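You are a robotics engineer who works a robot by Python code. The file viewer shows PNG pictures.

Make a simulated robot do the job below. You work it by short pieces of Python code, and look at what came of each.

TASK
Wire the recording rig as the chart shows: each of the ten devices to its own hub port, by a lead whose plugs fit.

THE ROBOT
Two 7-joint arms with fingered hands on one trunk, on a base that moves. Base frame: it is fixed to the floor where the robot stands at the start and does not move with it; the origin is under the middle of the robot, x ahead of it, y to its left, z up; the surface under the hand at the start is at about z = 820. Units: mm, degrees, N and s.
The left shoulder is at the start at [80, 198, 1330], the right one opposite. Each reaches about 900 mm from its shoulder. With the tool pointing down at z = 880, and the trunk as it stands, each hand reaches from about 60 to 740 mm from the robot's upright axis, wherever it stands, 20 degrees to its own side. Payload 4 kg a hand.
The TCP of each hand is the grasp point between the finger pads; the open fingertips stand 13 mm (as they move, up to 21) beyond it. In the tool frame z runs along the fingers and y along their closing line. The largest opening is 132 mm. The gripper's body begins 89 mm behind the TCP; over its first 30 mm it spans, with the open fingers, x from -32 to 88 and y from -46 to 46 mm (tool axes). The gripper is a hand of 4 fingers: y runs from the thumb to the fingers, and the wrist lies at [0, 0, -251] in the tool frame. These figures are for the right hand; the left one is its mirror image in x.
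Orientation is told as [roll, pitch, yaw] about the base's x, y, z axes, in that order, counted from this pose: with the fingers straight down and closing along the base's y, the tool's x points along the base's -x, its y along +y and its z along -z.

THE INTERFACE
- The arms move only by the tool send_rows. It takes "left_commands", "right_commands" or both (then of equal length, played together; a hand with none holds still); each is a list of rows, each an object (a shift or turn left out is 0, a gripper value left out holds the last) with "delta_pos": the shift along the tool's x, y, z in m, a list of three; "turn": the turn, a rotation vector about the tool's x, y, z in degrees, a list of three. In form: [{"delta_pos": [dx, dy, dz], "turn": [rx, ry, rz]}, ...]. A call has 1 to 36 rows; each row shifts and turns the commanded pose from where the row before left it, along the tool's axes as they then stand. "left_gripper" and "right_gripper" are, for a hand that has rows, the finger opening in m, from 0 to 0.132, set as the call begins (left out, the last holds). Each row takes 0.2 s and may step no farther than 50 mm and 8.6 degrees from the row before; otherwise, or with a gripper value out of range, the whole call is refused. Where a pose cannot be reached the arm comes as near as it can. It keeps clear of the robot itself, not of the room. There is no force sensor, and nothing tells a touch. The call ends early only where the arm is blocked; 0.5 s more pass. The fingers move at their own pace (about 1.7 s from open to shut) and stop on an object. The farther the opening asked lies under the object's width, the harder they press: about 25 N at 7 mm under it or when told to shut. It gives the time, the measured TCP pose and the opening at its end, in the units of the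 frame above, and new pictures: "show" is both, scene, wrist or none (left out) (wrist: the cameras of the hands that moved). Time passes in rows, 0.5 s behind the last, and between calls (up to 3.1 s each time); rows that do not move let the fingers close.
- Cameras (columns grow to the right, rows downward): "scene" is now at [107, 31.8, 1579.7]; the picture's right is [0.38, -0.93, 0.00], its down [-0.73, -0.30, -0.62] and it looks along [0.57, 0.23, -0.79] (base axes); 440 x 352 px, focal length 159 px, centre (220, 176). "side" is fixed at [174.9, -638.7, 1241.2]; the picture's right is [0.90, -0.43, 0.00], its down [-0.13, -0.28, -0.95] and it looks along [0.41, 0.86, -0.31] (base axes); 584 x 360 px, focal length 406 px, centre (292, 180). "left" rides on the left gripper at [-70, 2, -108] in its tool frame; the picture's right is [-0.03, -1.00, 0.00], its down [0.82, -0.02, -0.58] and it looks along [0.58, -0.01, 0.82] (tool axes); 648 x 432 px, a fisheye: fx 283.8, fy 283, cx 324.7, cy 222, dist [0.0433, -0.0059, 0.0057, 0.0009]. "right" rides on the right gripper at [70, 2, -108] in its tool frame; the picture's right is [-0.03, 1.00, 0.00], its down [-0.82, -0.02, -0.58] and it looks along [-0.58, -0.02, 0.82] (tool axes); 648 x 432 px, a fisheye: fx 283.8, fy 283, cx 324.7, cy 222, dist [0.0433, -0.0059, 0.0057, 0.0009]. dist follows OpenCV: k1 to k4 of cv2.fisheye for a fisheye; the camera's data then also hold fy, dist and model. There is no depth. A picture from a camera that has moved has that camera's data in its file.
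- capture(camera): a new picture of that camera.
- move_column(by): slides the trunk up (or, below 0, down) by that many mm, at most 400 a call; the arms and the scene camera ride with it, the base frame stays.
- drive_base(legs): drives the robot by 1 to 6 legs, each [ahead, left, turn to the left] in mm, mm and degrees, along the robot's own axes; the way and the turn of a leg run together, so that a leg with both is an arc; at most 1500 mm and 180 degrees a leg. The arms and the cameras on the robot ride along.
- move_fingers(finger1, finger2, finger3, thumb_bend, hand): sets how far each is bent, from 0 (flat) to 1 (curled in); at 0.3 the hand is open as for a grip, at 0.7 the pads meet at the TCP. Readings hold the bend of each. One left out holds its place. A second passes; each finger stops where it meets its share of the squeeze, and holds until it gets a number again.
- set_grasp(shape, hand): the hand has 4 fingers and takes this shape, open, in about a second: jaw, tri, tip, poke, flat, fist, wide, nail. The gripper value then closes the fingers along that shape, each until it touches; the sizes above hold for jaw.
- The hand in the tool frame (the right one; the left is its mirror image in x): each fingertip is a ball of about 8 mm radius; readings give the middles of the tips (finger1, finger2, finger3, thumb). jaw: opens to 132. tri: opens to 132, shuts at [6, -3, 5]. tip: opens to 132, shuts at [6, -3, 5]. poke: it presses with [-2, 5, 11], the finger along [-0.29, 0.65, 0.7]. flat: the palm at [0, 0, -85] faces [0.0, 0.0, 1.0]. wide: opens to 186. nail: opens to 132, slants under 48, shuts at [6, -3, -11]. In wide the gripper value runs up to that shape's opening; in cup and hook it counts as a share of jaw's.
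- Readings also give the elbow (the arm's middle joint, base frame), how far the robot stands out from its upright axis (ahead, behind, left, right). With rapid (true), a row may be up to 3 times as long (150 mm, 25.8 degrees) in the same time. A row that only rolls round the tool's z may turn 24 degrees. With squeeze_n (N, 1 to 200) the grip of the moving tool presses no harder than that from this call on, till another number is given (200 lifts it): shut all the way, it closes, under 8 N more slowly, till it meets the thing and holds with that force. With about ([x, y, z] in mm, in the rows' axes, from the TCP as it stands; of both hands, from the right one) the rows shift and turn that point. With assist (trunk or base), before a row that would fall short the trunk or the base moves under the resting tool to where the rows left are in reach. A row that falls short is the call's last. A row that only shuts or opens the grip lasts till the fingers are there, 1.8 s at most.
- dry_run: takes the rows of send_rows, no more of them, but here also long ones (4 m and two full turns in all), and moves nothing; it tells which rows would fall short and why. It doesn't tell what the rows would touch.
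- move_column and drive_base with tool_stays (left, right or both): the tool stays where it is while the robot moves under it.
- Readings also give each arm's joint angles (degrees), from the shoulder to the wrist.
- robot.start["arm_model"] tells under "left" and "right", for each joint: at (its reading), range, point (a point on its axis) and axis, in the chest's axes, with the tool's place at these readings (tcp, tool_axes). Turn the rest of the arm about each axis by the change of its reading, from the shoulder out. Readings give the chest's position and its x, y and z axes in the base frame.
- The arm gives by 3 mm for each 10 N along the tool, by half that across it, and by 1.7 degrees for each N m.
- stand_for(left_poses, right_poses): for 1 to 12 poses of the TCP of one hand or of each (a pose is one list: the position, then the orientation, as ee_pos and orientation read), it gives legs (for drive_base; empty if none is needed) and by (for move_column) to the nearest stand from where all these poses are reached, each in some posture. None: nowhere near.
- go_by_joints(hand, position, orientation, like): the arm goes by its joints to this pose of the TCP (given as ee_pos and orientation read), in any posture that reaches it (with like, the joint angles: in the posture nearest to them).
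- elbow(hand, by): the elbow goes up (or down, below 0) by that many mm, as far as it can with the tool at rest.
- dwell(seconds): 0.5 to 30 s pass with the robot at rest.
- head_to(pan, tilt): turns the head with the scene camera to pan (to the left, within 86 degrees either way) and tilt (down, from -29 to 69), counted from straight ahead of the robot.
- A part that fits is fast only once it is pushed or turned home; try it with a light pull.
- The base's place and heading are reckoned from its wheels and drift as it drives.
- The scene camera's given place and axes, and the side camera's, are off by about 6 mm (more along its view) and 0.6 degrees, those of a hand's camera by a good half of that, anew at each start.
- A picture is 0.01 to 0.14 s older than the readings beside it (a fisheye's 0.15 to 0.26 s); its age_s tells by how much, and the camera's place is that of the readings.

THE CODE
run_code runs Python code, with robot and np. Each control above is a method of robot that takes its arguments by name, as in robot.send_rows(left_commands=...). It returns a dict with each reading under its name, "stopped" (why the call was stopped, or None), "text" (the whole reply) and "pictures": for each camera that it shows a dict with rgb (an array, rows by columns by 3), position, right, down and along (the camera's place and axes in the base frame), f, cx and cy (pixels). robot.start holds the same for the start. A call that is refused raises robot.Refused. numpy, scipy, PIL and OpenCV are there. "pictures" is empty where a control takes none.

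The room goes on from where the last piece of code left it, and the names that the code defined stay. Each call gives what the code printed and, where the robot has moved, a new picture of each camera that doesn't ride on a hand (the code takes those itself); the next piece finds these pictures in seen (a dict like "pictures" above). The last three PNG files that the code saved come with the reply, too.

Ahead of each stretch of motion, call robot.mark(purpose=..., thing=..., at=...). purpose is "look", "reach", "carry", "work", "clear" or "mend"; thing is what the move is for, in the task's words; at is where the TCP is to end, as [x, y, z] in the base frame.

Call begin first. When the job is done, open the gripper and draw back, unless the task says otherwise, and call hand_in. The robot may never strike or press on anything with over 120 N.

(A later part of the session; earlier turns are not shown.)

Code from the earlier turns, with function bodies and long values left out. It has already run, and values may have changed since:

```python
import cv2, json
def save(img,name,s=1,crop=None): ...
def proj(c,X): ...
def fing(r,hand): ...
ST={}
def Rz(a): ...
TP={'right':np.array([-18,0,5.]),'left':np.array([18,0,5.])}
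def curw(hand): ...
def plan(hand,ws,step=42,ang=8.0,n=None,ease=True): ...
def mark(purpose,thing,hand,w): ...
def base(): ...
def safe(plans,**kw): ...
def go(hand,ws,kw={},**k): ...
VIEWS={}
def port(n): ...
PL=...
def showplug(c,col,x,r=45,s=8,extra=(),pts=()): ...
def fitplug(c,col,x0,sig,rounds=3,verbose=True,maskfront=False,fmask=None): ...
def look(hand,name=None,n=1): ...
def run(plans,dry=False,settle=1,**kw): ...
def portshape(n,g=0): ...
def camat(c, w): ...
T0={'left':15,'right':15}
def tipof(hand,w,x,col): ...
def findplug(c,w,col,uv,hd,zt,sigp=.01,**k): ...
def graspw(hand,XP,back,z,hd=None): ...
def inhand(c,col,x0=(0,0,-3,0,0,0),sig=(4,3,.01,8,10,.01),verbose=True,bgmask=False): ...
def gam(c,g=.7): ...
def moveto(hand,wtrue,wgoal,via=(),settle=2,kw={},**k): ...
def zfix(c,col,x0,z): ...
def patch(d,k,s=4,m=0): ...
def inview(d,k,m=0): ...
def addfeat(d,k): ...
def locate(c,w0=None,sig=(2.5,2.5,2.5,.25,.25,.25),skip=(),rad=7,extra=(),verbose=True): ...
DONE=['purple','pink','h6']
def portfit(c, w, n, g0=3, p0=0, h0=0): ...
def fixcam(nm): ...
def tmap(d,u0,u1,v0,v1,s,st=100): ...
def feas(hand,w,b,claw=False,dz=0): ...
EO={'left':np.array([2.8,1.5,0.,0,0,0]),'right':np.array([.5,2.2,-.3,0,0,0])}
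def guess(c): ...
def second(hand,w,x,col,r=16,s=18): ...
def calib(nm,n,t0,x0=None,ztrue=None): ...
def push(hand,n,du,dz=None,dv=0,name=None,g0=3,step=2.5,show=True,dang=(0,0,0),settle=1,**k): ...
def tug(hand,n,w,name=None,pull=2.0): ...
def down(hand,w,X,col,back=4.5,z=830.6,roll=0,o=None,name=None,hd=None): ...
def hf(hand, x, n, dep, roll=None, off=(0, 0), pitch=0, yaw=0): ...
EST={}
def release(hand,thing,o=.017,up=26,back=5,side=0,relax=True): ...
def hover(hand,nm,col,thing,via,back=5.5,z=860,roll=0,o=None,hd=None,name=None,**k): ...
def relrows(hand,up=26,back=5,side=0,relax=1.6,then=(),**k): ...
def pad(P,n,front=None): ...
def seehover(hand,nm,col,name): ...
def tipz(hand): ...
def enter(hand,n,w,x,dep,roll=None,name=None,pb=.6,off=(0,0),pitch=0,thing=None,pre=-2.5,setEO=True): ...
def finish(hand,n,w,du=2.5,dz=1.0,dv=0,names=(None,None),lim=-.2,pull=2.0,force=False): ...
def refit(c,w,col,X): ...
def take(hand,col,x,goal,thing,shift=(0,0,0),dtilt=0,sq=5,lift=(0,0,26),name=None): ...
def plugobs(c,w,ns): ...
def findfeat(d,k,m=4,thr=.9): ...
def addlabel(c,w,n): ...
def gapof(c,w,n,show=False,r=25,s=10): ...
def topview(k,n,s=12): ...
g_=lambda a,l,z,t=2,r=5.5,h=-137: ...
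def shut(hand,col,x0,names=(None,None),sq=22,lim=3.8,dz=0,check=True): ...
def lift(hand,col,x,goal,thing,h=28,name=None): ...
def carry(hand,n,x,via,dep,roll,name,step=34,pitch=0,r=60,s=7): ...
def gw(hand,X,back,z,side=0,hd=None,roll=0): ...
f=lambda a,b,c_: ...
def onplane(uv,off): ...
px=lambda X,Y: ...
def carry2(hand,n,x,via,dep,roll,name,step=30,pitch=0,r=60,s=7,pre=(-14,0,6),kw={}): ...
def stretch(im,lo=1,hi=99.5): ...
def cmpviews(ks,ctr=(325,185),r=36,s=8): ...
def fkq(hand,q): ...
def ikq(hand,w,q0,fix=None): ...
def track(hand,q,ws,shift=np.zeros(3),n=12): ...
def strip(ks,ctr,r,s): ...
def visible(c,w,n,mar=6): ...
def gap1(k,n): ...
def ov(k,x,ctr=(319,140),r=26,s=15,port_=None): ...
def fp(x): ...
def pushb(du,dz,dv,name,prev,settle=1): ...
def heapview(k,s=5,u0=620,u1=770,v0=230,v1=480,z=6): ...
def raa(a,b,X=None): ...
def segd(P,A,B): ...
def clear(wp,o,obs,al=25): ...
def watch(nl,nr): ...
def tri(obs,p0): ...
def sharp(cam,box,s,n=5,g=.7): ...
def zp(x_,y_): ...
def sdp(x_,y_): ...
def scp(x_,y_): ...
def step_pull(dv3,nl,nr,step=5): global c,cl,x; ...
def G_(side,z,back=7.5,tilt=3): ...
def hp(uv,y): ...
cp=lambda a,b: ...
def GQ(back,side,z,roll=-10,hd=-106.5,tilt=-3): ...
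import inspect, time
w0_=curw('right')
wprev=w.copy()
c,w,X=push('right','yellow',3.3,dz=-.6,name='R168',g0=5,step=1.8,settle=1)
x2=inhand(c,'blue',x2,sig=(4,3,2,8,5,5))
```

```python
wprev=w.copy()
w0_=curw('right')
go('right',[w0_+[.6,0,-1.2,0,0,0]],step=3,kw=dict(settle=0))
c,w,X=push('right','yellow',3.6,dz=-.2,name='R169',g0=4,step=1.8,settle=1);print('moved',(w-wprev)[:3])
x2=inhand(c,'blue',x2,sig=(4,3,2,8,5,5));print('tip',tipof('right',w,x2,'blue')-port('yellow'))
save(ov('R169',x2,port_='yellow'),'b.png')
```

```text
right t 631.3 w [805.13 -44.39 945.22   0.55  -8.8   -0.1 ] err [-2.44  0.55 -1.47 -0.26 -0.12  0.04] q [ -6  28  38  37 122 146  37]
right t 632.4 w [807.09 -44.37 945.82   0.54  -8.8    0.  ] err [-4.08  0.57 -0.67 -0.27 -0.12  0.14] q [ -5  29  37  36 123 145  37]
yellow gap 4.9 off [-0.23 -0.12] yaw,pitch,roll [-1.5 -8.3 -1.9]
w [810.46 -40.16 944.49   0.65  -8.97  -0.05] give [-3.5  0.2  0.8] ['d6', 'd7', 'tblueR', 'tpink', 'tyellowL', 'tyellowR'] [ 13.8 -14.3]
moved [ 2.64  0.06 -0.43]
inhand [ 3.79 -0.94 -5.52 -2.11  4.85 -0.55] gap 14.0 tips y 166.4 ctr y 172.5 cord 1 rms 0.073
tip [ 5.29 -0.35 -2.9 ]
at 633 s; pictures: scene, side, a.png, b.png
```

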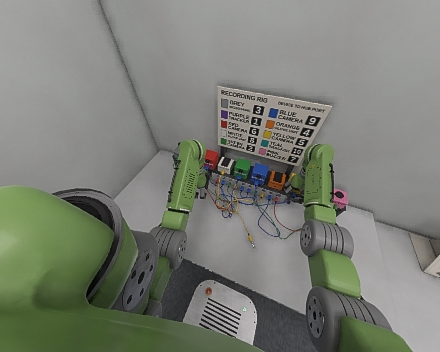

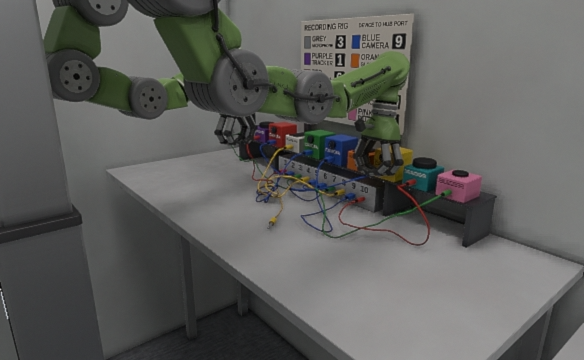

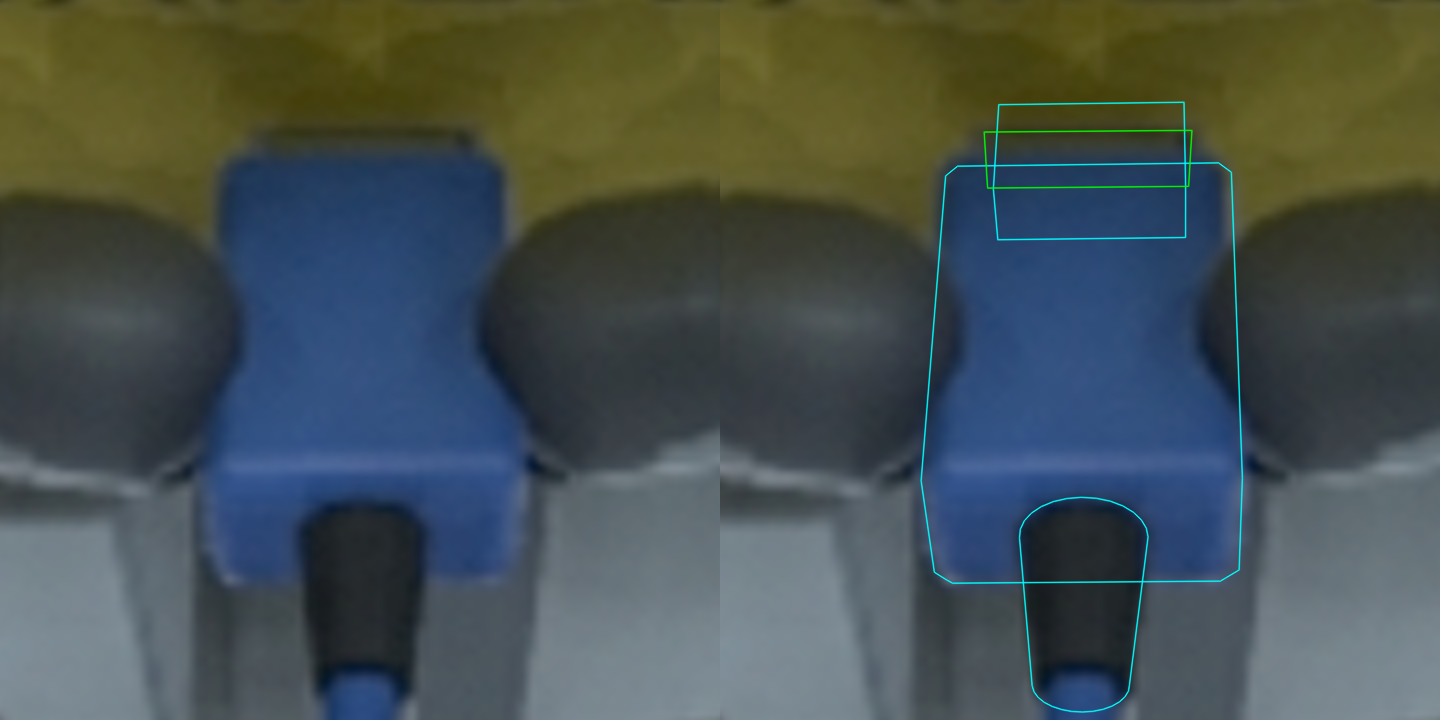

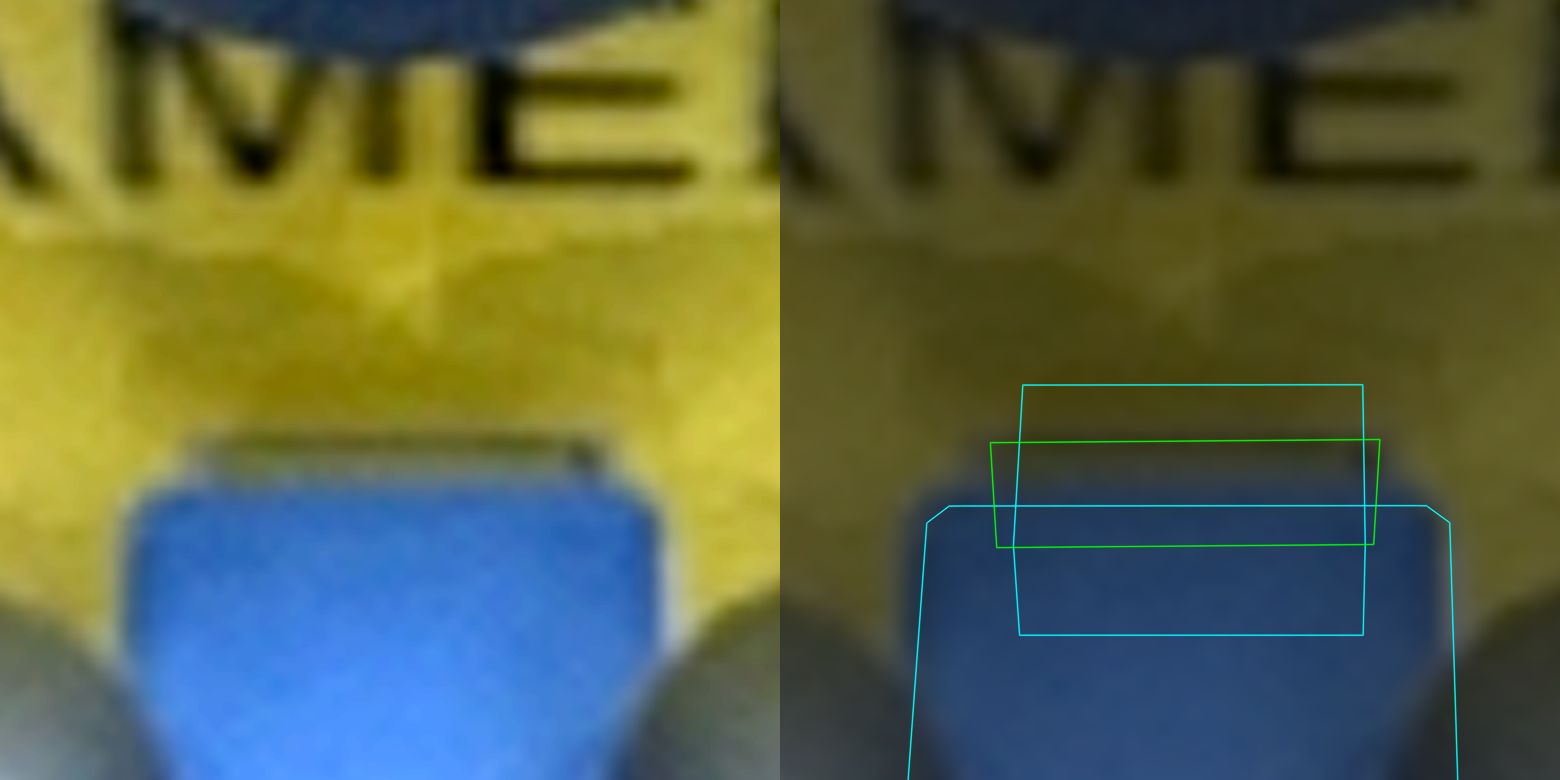

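```python
wprev=w.copy()
w0_=curw('right')
go('right',[w0_+[.8,0,-1.4,0,0,0],w0_+[4.6,0,-1.9,0,0,0]],step=1.8,kw=dict(settle=1))
c=look('right','R170');w=locate(c,skip=['yellow'],verbose=False);X=portfit(c,w,'yellow',1.5);print('w',w,'moved',(w-wprev)[:3],'give',(w-curw('right')-EO['right'])[:3])
x2=inhand(c,'blue',x2,sig=(4,3,2,8,5,5));print('tip',tipof('right',w,x2,'blue')-port('yellow'))
save(showplug(gam(camat(c,w)),'blue',X,45,8,extra=[(proj(camat(c,w),np.r_[portshape('yellow'),portshape('yellow')[:1]]),(0,255,0))]),'a.png')
```

```text
right t 634.8 w [812.24 -44.16 942.82   0.64  -8.5    0.  ] err [-3.53  0.78 -1.77 -0.17  0.18  0.14] q [ -5  31  35  36 124 144  38]
yellow gap 0.6 off [ 0.04 -0.05] yaw,pitch,roll [-0.5 -4.7 -0.4]
w [815.33 -40.4  942.24   0.71  -8.77  -0.13] moved [ 4.87 -0.25 -2.25] give [-3.24 -0.06  0.46]
inhand [ 3.54 -0.9  -5.42 -1.74  9.23 -0.43] gap 13.9 tips y 166.4 ctr y 172.7 cord 1 rms 0.069
tip [10.08 -0.4  -3.31]
at 635 s; pictures: scene, side, a.png
```

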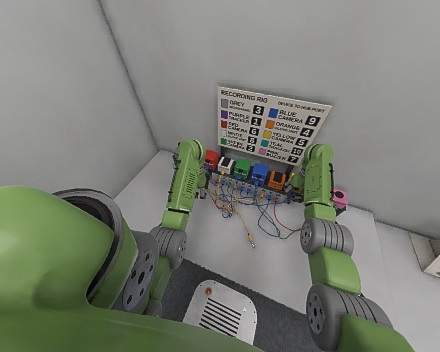

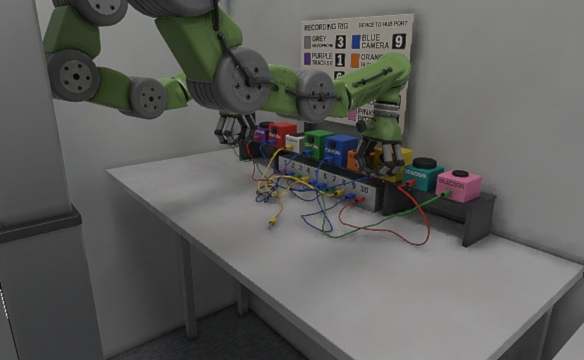

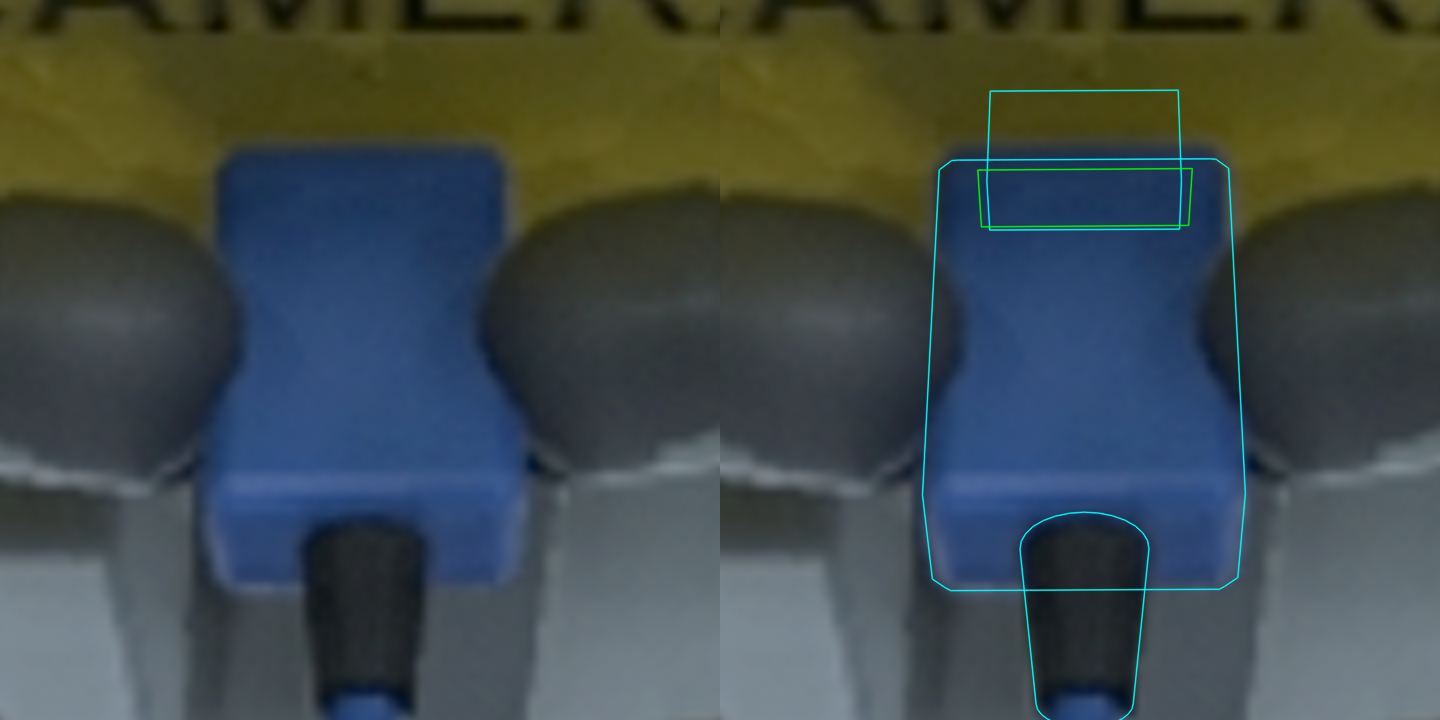

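```python
c,w,X=finish('right','yellow',w,du=2.5,dz=-.5,names=('R171','R172'),pull=2.3)
```

```text
right t 635.7 w [812.56 -44.27 942.45   0.54  -8.7    0.  ] err [-5.71  0.68 -1.64 -0.27 -0.02  0.14] q [ -5  31  34  36 124 143  39]
no landmarks
yellow gap 0.6 off [-3.64 -0.04] yaw,pitch,roll [ 0.5 -3.7  0.4]
w [815.35 -44.65 942.1    0.6   -8.54   0.01] give [-5.7 -4.3  0.8] [] [ 13.8 -14.3]
advanced [ 0.02 -4.25 -0.14]
right t 636.8 w [810.1  -44.96 943.08   0.65  -8.6   -0.1 ] err [-0.15 -0.01 -0.9  -0.16  0.08  0.04] q [ -5  29  37  37 123 145  38]
yellow gap 0.9 off [-0.07 -0.04] yaw,pitch,roll [-0.8 -4.2 -2.4]
tug: hand moved [-0.89  4.3  -0.14] give [ 1.4 -0.   0.8]
at 637 s; pictures: scene, side, a.png
```

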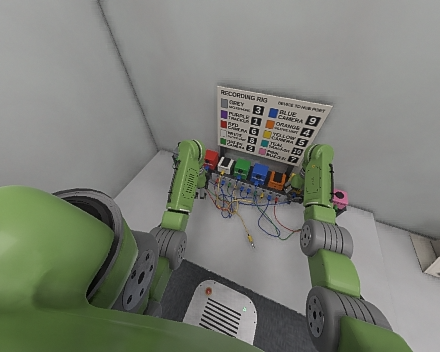

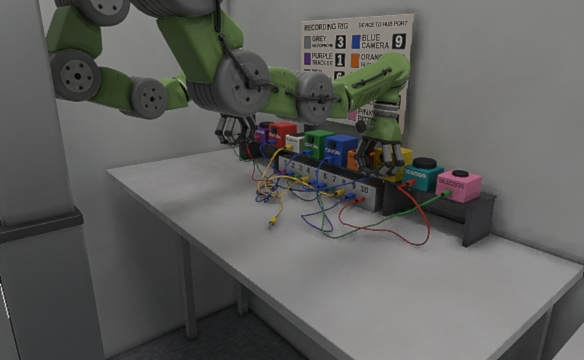

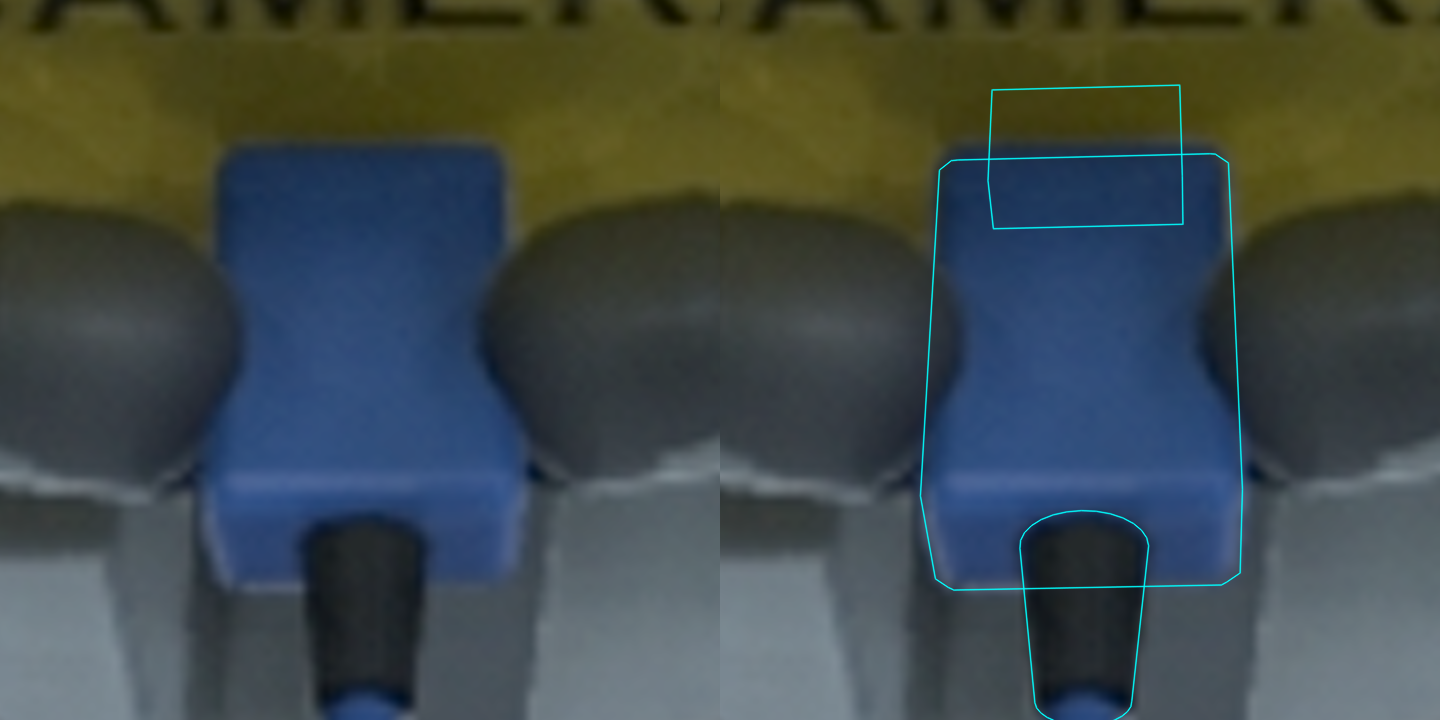

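```python
w170=VIEWS['R170']['w']
for k in ['R170','R171','R172']:
    c_=VIEWS[k];w_=locate(c_,w170,skip=['yellow']);X_=portfit(c_,w_,'yellow',0.5)
def frontedge(k,n,hw=5):
    c_=VIEWS[k];d=camat(c_,c_['w']);P=port(n)
    us=np.arange(-5,4,.1);prof=[]
    for u in us:
        pts=np.array([P+[u,dv,5] for dv in np.arange(-hw,hw+.1,.5)]);uv=proj(d,pts)
        prof.append(np.array([cv2.getRectSubPix(d['rgb'].astype(np.float32),(1,1),tuple(map(float,p)))[0,0] for p in uv]).mean(0))
    prof=np.array(prof);Y=prof@[.299,.587,.114]
    a,b=prof[:10].mean(0),prof[-10:].mean(0);t=(prof-a)@(b-a)/((b-a)@(b-a))
    return us[np.argmax(t>.5)],a.round(),b.round()
import cv2
for k in ['R169','R170','R171','R172']: print(k,frontedge(k,'yellow'))
for k,v in VIEWS.items():
    if 'w' in v and v['w'][2]>930 and v['w'][0]>808 and abs(v['w'][3])<10:
        n=min(['red','green','blue'],key=lambda n:abs(port(n)[1]-v['w'][1]))
        if abs(port(n)[1]-v['w'][1])<5: print(k,n,v['w'].round(1),frontedge(k,n))
```

```text
loc [815.25 -40.41 942.22   0.65  -8.91  -0.1 ] +- [0.1  0.09 0.11] vs read [-0.08 -0.   -0.03] d6:0.1 d7:0.2 tpink:0.2 tblueR:0.1 ttealR:0.1 tyellowL:0.2 tyellowR:0.2
yellow gap 0.8 off [ 0.03 -0.05] yaw,pitch,roll [-0.5 -4.9 -0.4]
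loc [815.46 -40.48 942.02   0.63  -8.92  -0.05] +- [0.1  0.09 0.11] vs read [ 0.13 -0.08 -0.23] d6:0.1 d7:0.2 tpink:0.2 tblueR:0.0 ttealR:0.1 tyellowL:0.2 tyellowR:0.2
yellow gap 0.7 off [-0.07 -0.04] yaw,pitch,roll [-0.7 -4.3 -0.4]
loc [814.48 -40.4  941.96   0.69  -8.82  -0.14] +- [0.1  0.09 0.11] vs read [-0.85  0.   -0.29] d6:0.1 d7:0.2 tpink:0.2 tblueR:0.1 ttealR:0.2 tyellowL:0.1 tyellowR:0.2
yellow gap 0.8 off [-0.1  -0.03] yaw,pitch,roll [-0.8 -4.2 -2.4]
R169 (np.float64(-2.800000000000008), array([15., 31., 57.], dtype=float32), array([44., 41.,  7.], dtype=float32))
R170 (np.float64(0.29999999999998117), array([12., 29., 60.], dtype=float32), array([43., 39.,  6.], dtype=float32))
R171 (np.float64(0.29999999999998117), array([14., 31., 63.], dtype=float32), array([44., 41.,  7.], dtype=float32))
R172 (np.float64(-1.7763568394002505e-14), array([12., 29., 58.], dtype=float32), array([39., 36.,  5.], dtype=float32))
L94 red [812.  418.2 941.2  -0.1   2.6  -0.7] (np.float64(0.3999999999999808), array([14., 21., 46.], dtype=float32), array([30.,  3.,  4.], dtype=float32))
L95 red [812.5 418.1 941.3  -0.    2.6  -0.7] (np.float64(0.29999999999998117), array([14., 21., 48.], dtype=float32), array([27.,  3.,  5.], dtype=float32))
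L96 red [811.4 418.4 940.4  -0.2   3.1  -0.5] (np.float64(-1.7763568394002505e-14), array([14., 21., 48.], dtype=float32), array([34.,  4.,  6.], dtype=float32))
L157 green [809.7 235.2 941.5  -0.3   0.6  -0.4] (np.float64(-4.0000000000000036), array([10., 30., 25.], dtype=float32), array([ 8., 29., 12.], dtype=float32))
L158 green [813.7 235.1 942.5  -0.3   0.4  -0.4] (np.float64(-0.7000000000000153), array([ 9., 30., 59.], dtype=float32), array([ 5., 25., 11.], dtype=float32))
L159 green [814.6 234.9 943.3  -0.2   0.1  -0.4] (np.float64(0.29999999999998117), array([ 8., 27., 56.], dtype=float32), array([ 3., 24.,  9.], dtype=float32))
L160 green [814.8 234.8 943.2  -0.2   0.2  -0.4] (np.float64(0.29999999999998117), array([ 8., 27., 55.], dtype=float32), array([ 4., 24.,  9.], dtype=float32))
L161 green [815.2 235.  943.2  -0.3   0.8  -0.3] (np.float64(0.29999999999998117), array([ 8., 26., 53.], dtype=float32), array([ 4., 24., 10.], dtype=float32))
R121 blue [810.  143.7 941.6  -0.9   4.2   0.1] (np.float64(-1.3000000000000131), array([ 6., 21., 57.], dtype=float32), array([ 2., 11., 40.], dtype=float32))
R122 blue [810.1 143.5 941.8  -0.8   4.1   0.1] (np.float64(-1.3000000000000131), array([ 7., 22., 60.], dtype=float32), array([ 2., 11., 40.], dtype=float32))
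R123 blue [809.2 143.7 941.   -0.8   4.6   0. ] (np.float64(0.899999999999979), array([ 7., 23., 63.], dtype=float32), array([ 3., 14., 46.], dtype=float32))
at 637 s; pictures: none, as the robot has not moved
```

```python
DONE.add('yellow') if isinstance(DONE,set) else DONE.append('yellow')
print(DONE,EST['YA1'])
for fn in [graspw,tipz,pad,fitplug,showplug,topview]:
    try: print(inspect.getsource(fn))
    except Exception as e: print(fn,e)
print(PL['yellow'],T0,TP)
save(gam(VIEWS['R172'])['rgb'],'a.png',1.5)
cL=look('left','L186');save(gam(cL)['rgb'],'b.png',1.5)
```

```text
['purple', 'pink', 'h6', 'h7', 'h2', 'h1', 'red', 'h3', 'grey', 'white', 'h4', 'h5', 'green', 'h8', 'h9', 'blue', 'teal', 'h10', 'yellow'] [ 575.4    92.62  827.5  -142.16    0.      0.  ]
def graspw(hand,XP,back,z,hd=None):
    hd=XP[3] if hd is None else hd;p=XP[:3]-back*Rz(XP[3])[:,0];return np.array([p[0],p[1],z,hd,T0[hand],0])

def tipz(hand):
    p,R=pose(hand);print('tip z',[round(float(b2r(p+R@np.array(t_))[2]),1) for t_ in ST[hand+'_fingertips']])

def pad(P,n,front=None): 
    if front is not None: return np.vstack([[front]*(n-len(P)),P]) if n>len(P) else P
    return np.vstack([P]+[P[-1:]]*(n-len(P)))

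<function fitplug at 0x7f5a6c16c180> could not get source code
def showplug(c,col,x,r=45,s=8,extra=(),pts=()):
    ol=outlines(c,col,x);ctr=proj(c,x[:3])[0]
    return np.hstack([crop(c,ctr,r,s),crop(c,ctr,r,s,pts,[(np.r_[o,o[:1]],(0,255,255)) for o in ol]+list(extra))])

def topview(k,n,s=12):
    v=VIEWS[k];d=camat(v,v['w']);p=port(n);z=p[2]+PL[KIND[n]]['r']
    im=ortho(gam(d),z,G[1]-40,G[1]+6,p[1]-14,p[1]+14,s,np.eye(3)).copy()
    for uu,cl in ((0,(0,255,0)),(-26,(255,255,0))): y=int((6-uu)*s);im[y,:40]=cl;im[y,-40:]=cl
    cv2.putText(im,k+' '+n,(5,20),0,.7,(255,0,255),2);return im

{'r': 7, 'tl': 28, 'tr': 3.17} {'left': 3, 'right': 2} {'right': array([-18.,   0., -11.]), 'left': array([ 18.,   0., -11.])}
at 637 s; pictures: a.png, b.png
```

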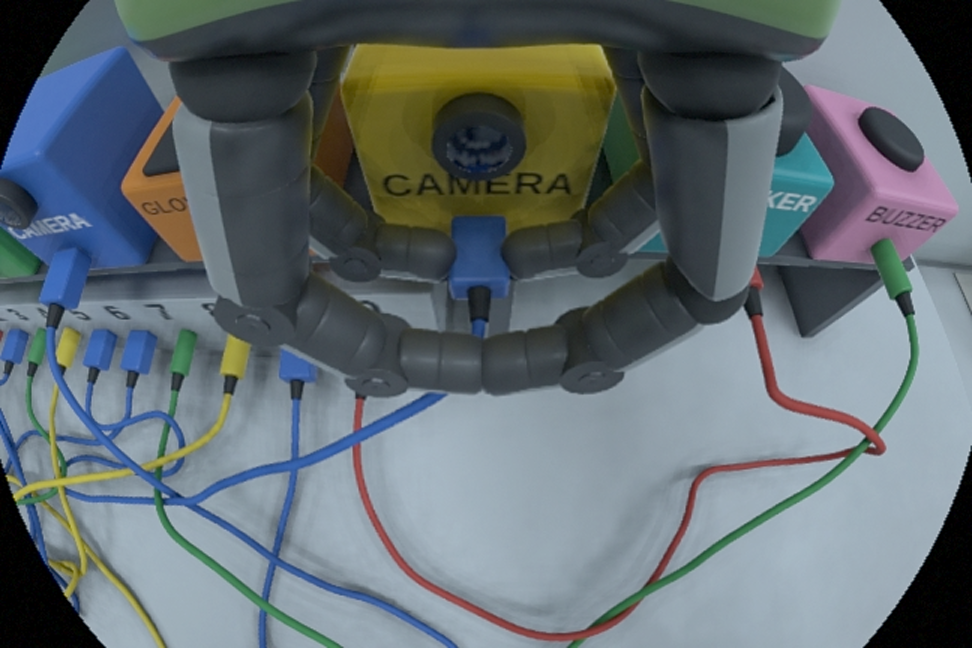

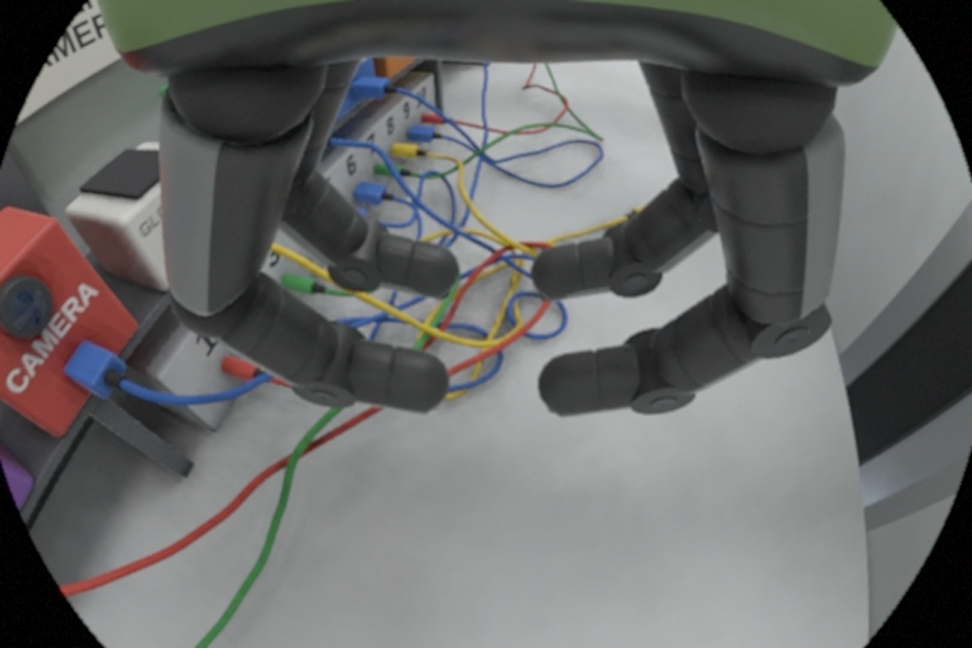

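```python
T0['left']=2
X=np.array(EST['YA1']);wh=gw('left',X,7,866)
PR=relrows('right',up=16,back=22,relax=1.4,then=[[735,-80,990,8,0,0],[700,-150,1005,20,5,0]],step=34)
PLf=plan('left',[[645,210,945,-108,2,0],wh-EO['left']*[1,1,0,0,0,0]+[6,6,14,0,0,0],wh-EO['left']*[1,1,0,0,0,0]],step=34)
n=max(len(PR),len(PLf)+3);print(len(PR),len(PLf),wh,feas('left',wh,base()[0]))
PLf=pad(np.vstack([[curw('left')]*3,PLf]),n);PR=pad(PR,n)
print(run({'left':PLf,'right':PR},dry=True))
k=6
mark('clear','blue lead in the yellow camera','right',PR[-1])
run({'left':PLf[:k],'right':PR[:k]},settle=0,right_gripper=.023) if False else None
```

```text
12 11 [ 580.93   96.91  866.   -142.16    2.      0.  ] (np.float64(439.54232135513985), np.float64(-29.232727401416657), np.float64(-63.931468820141745))
every row is in reach
at 637 s; pictures: scene, side
```

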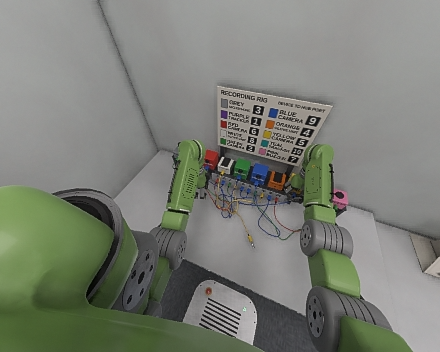

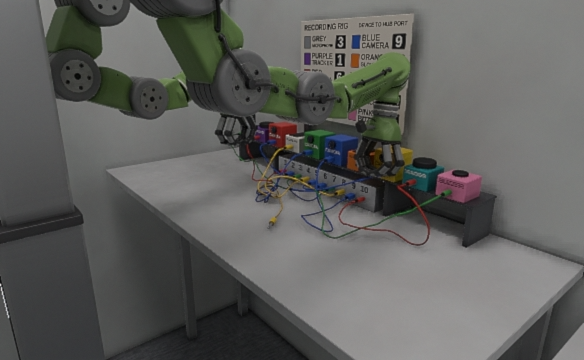

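```python
PR=relrows('right',up=16,back=22,relax=1.4,then=[[735,-80,990,8,0,0],[700,-150,1005,20,5,0]],step=34)
mark('clear','blue lead in the yellow camera','right',PR[-1])
run({'right':PR},settle=0,right_gripper=.023)
mark('reach','yellow lead, free plug','left',wh-[0,0,36,0,0,0])
PLf=plan('left',[[645,210,945,-108,2,0],wh-EO['left']*[1,1,0,0,0,0]+[6,6,14,0,0,0],wh-EO['left']*[1,1,0,0,0,0]],step=34)
safe({'left':PLf},settle=2)
cR=look('right','R173');wR=locate(cR,guess(cR))
c=look('left','L187');w=guess(c);print(w)
X=findplug(c,w,'yellow',np.array([575.4,92.6,826]),-142,819);print(X)
save(showplug(gam(camat(c,w)),'yellow',X,70,6),'a.png');save(gam(c)['rgb'],'b.png',1.5);save(gam(cR)['rgb'],'c.png',1.5)
```

```text
right t 639.8 w [ 699.72 -148.85 1004.32   19.97    5.3     0.4 ] err [-0.28  1.15 -0.68 -0.03  0.3   0.4 ] q [ 10 -20  81  58 120 152  -2]
left t 642.4 w [ 577.54   95.38  869.01 -142.06    2.3     0.  ] err [-0.35 -0.1   3.01  0.1   0.3   0.  ] q [-30 -26  69  58 137 127 -67]
loc [ 702.64 -145.03 1004.08   19.9     5.19    0.21] +- [0.91 0.55 0.78] vs read [-0.49  0.08  2.45] ttealL:0.0 ttealR:0.1 tyellowL:0.1
[ 581.16   96.44  867.61 -142.12    2.12    0.02]
plug [ 577.57   90.32  826.   -140.97   -0.     -0.  ] +- [0.05 0.04 0.01 0.14 0.01 0.01] rms 0.087
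[ 577.57   90.32  826.   -140.97   -0.     -0.  ]
at 642 s; pictures: scene, side, a.png, b.png, c.png
```

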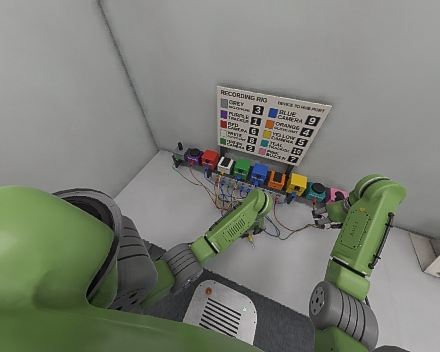

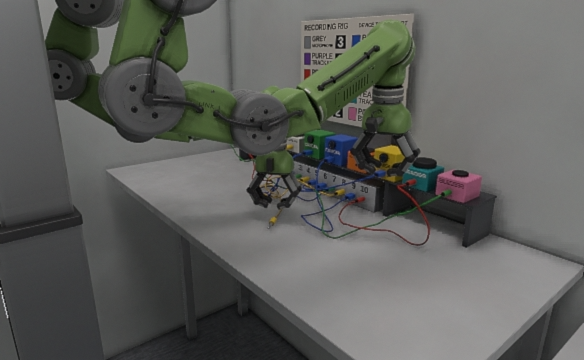

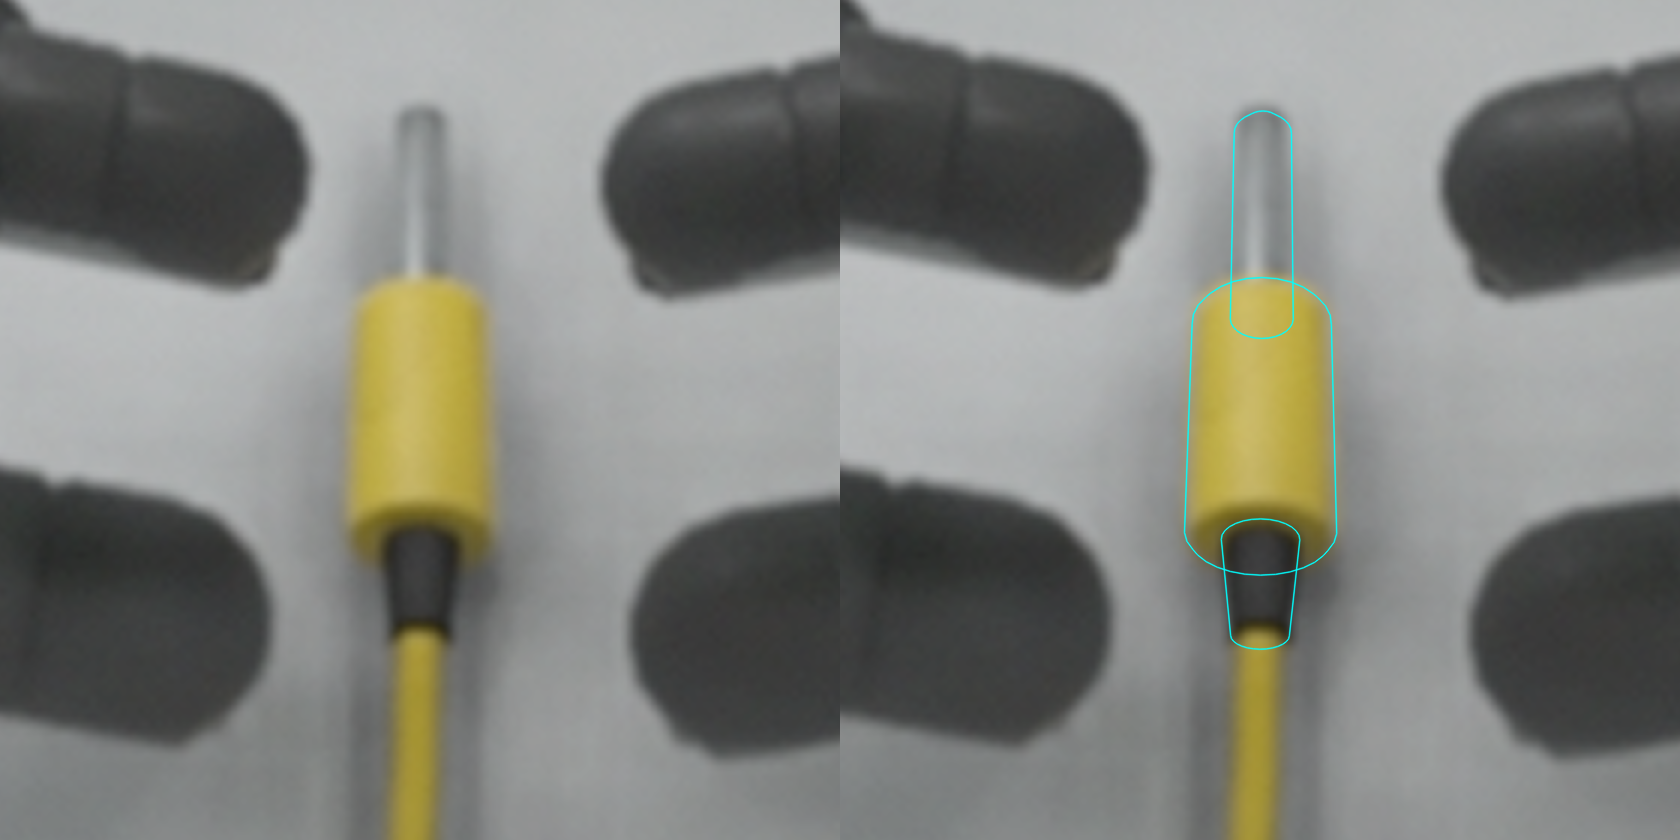

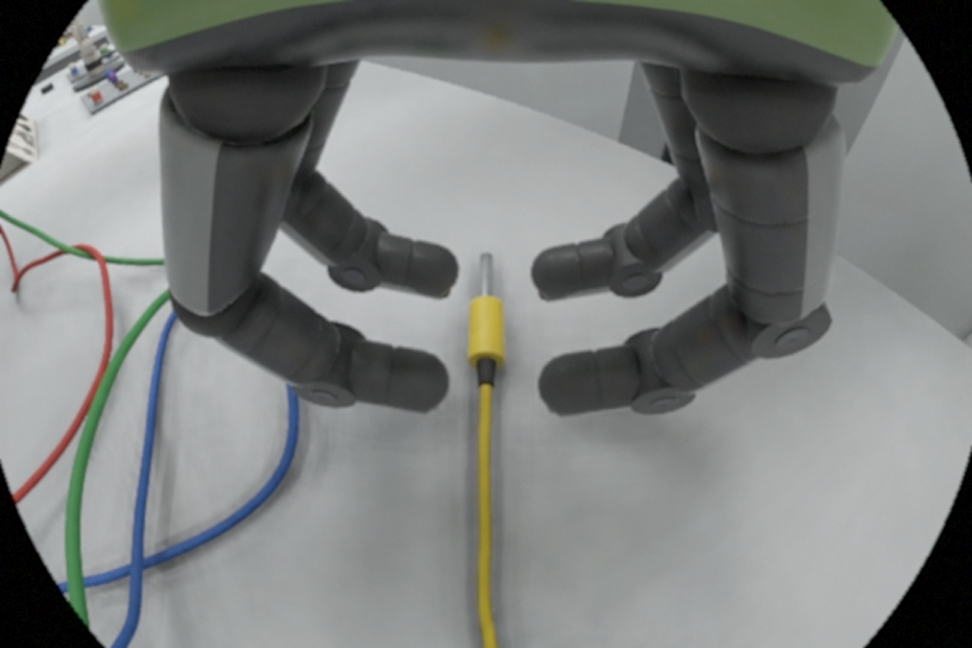

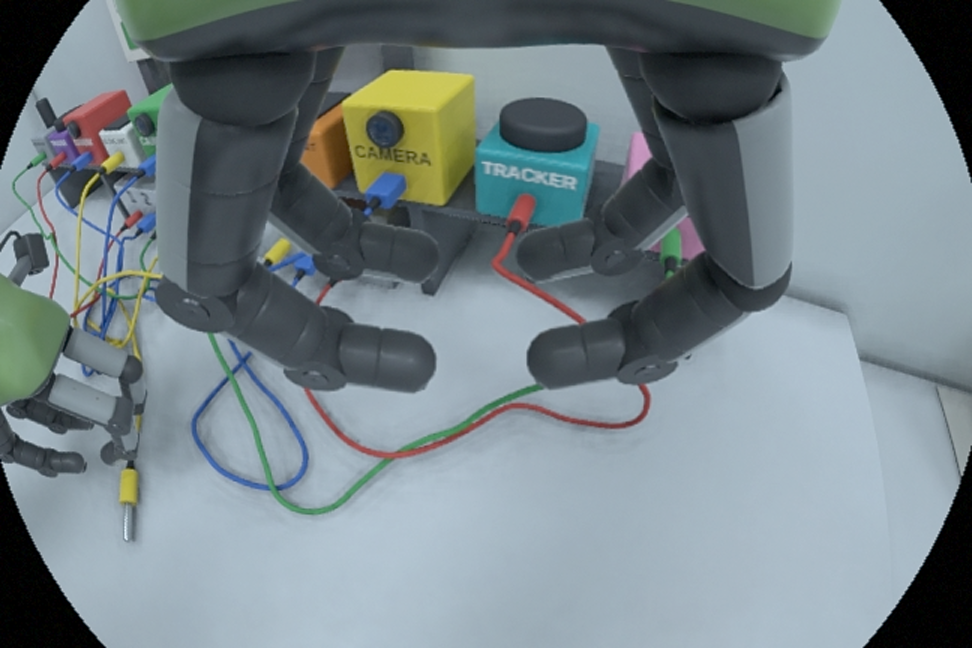

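```python
fing(ST,'left')
wg=gw('left',X,7,829.3);print(wg,w)
moveto('left',w,wg,via=[wg+[0,0,12,0,0,0]],step=12,settle=1)
c=look('left','L188');w=guess(c);tipz('left')
X2=refit(c,w,'yellow',X);print(w,X2,Rz(w[3]).T@(X2[:3]-w[:3]))
save(showplug(gam(camat(c,w)),'yellow',X2,70,6),'a.png')
```

```text
left nail 20.4 [0.69, 0.69, 0.69, 0.53] [[-17.9, 19.1, -10.6], [18.8, 18.1, -10.7], [18.1, -17.9, -11.3], [-18.2, -19.0, -11.1]] None
[ 583.01   94.73  829.3  -140.97    2.      0.  ] [ 581.16   96.44  867.61 -142.12    2.12    0.02]
left t 643.8 w [ 579.95   92.91  830.94 -140.87    2.4    -0.2 ] err [ 0.22 -0.87  3.26  0.14  0.52 -0.18] q [-30 -22  62  57 141 120 -62]
tip z [829.1, 830.7, 831.2, 829.5]
plug [ 576.63   89.72  822.69 -141.13    0.      0.  ] +- [0.15 0.12 0.21 0.11 0.01 0.01] rms 0.082
[ 583.21   94.4   829.5  -140.95    2.14   -0.09] [ 576.63   89.72  822.69 -141.13    0.      0.  ] [ 8.05 -0.51 -6.82]
at 644 s; pictures: scene, side, a.png
```

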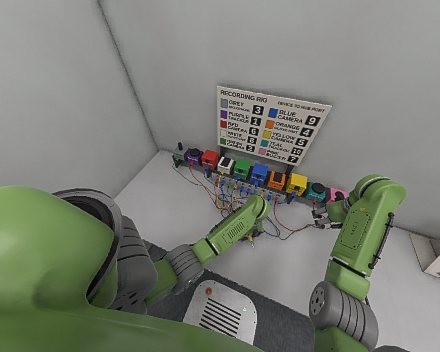

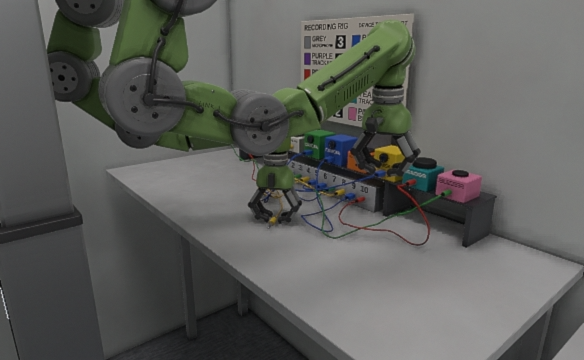

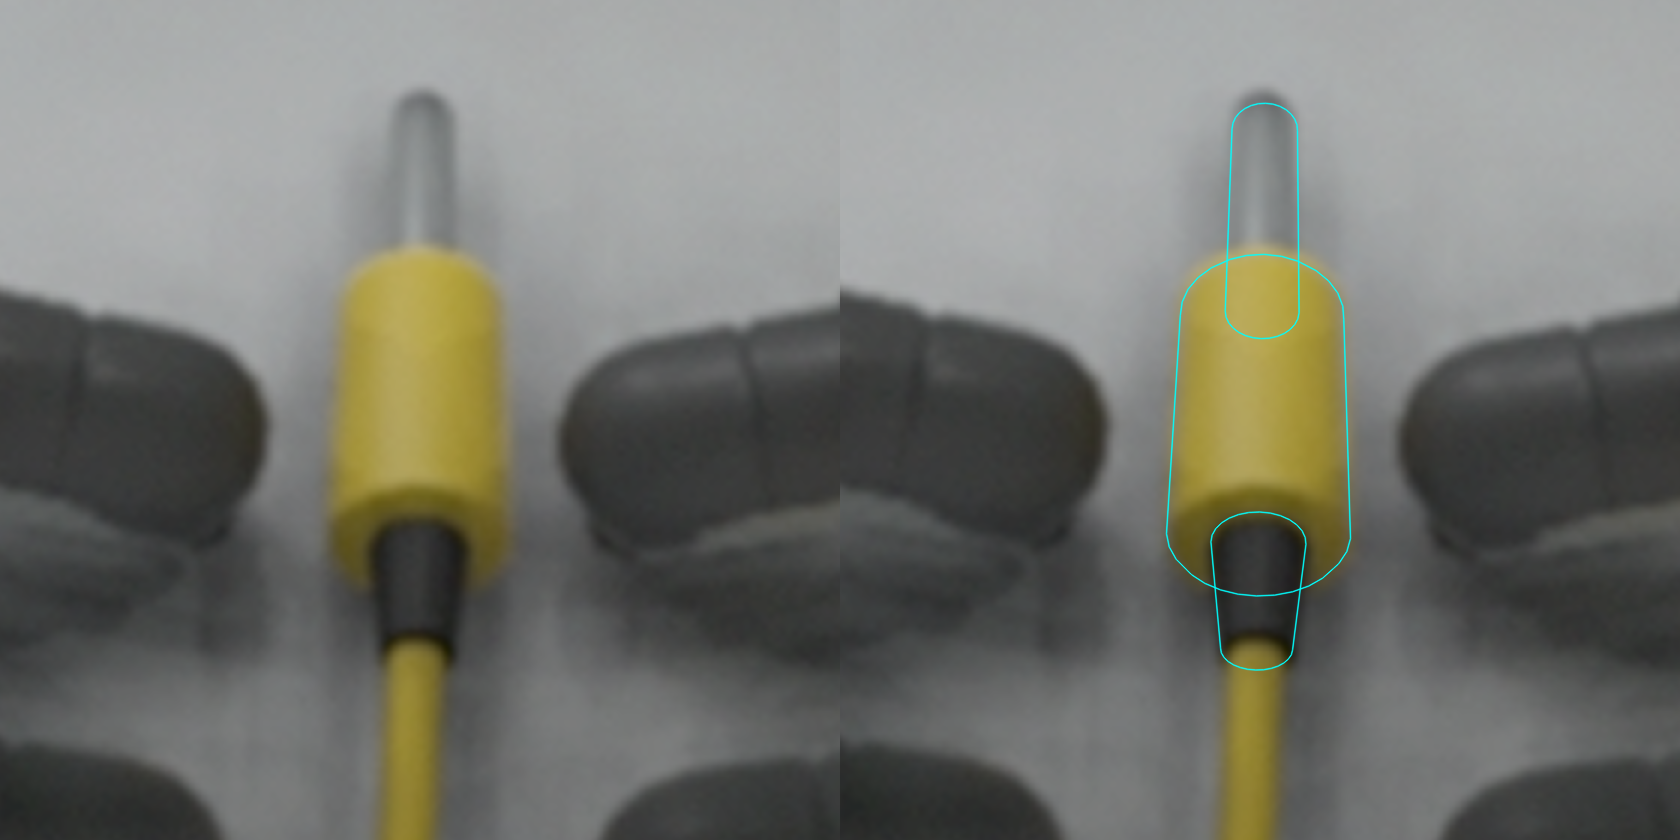

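```python
go('left',[curw('left')+[0,0,-3.2,0,0,0]],step=4,kw=dict(settle=0))
c=look('left','L189');w=guess(c);tipz('left')
X2=refit(c,w,'yellow',X2);print(w,X2,Rz(w[3]).T@(X2[:3]-w[:3]))
save(showplug(gam(camat(c,w)),'yellow',X2,70,6),'a.png')
```

```text
left t 644.3 w [ 581.43   91.53  828.51 -140.86    2.3     0.  ] err [ 1.69 -2.25  4.03  0.15  0.42  0.02] q [-30 -22  62  57 142 119 -62]
tip z [826.7, 828.2, 828.8, 827.2]
plug [ 577.38   90.22  822.24 -140.99    0.      0.  ] +- [0.15 0.12 0.19 0.1  0.01 0.01] rms 0.08
[ 583.61   94.05  826.87 -140.94    2.08    0.  ] [ 577.38   90.22  822.24 -140.99    0.      0.  ] [ 7.25 -0.95 -4.63]
at 644 s; pictures: scene, side, a.png
```

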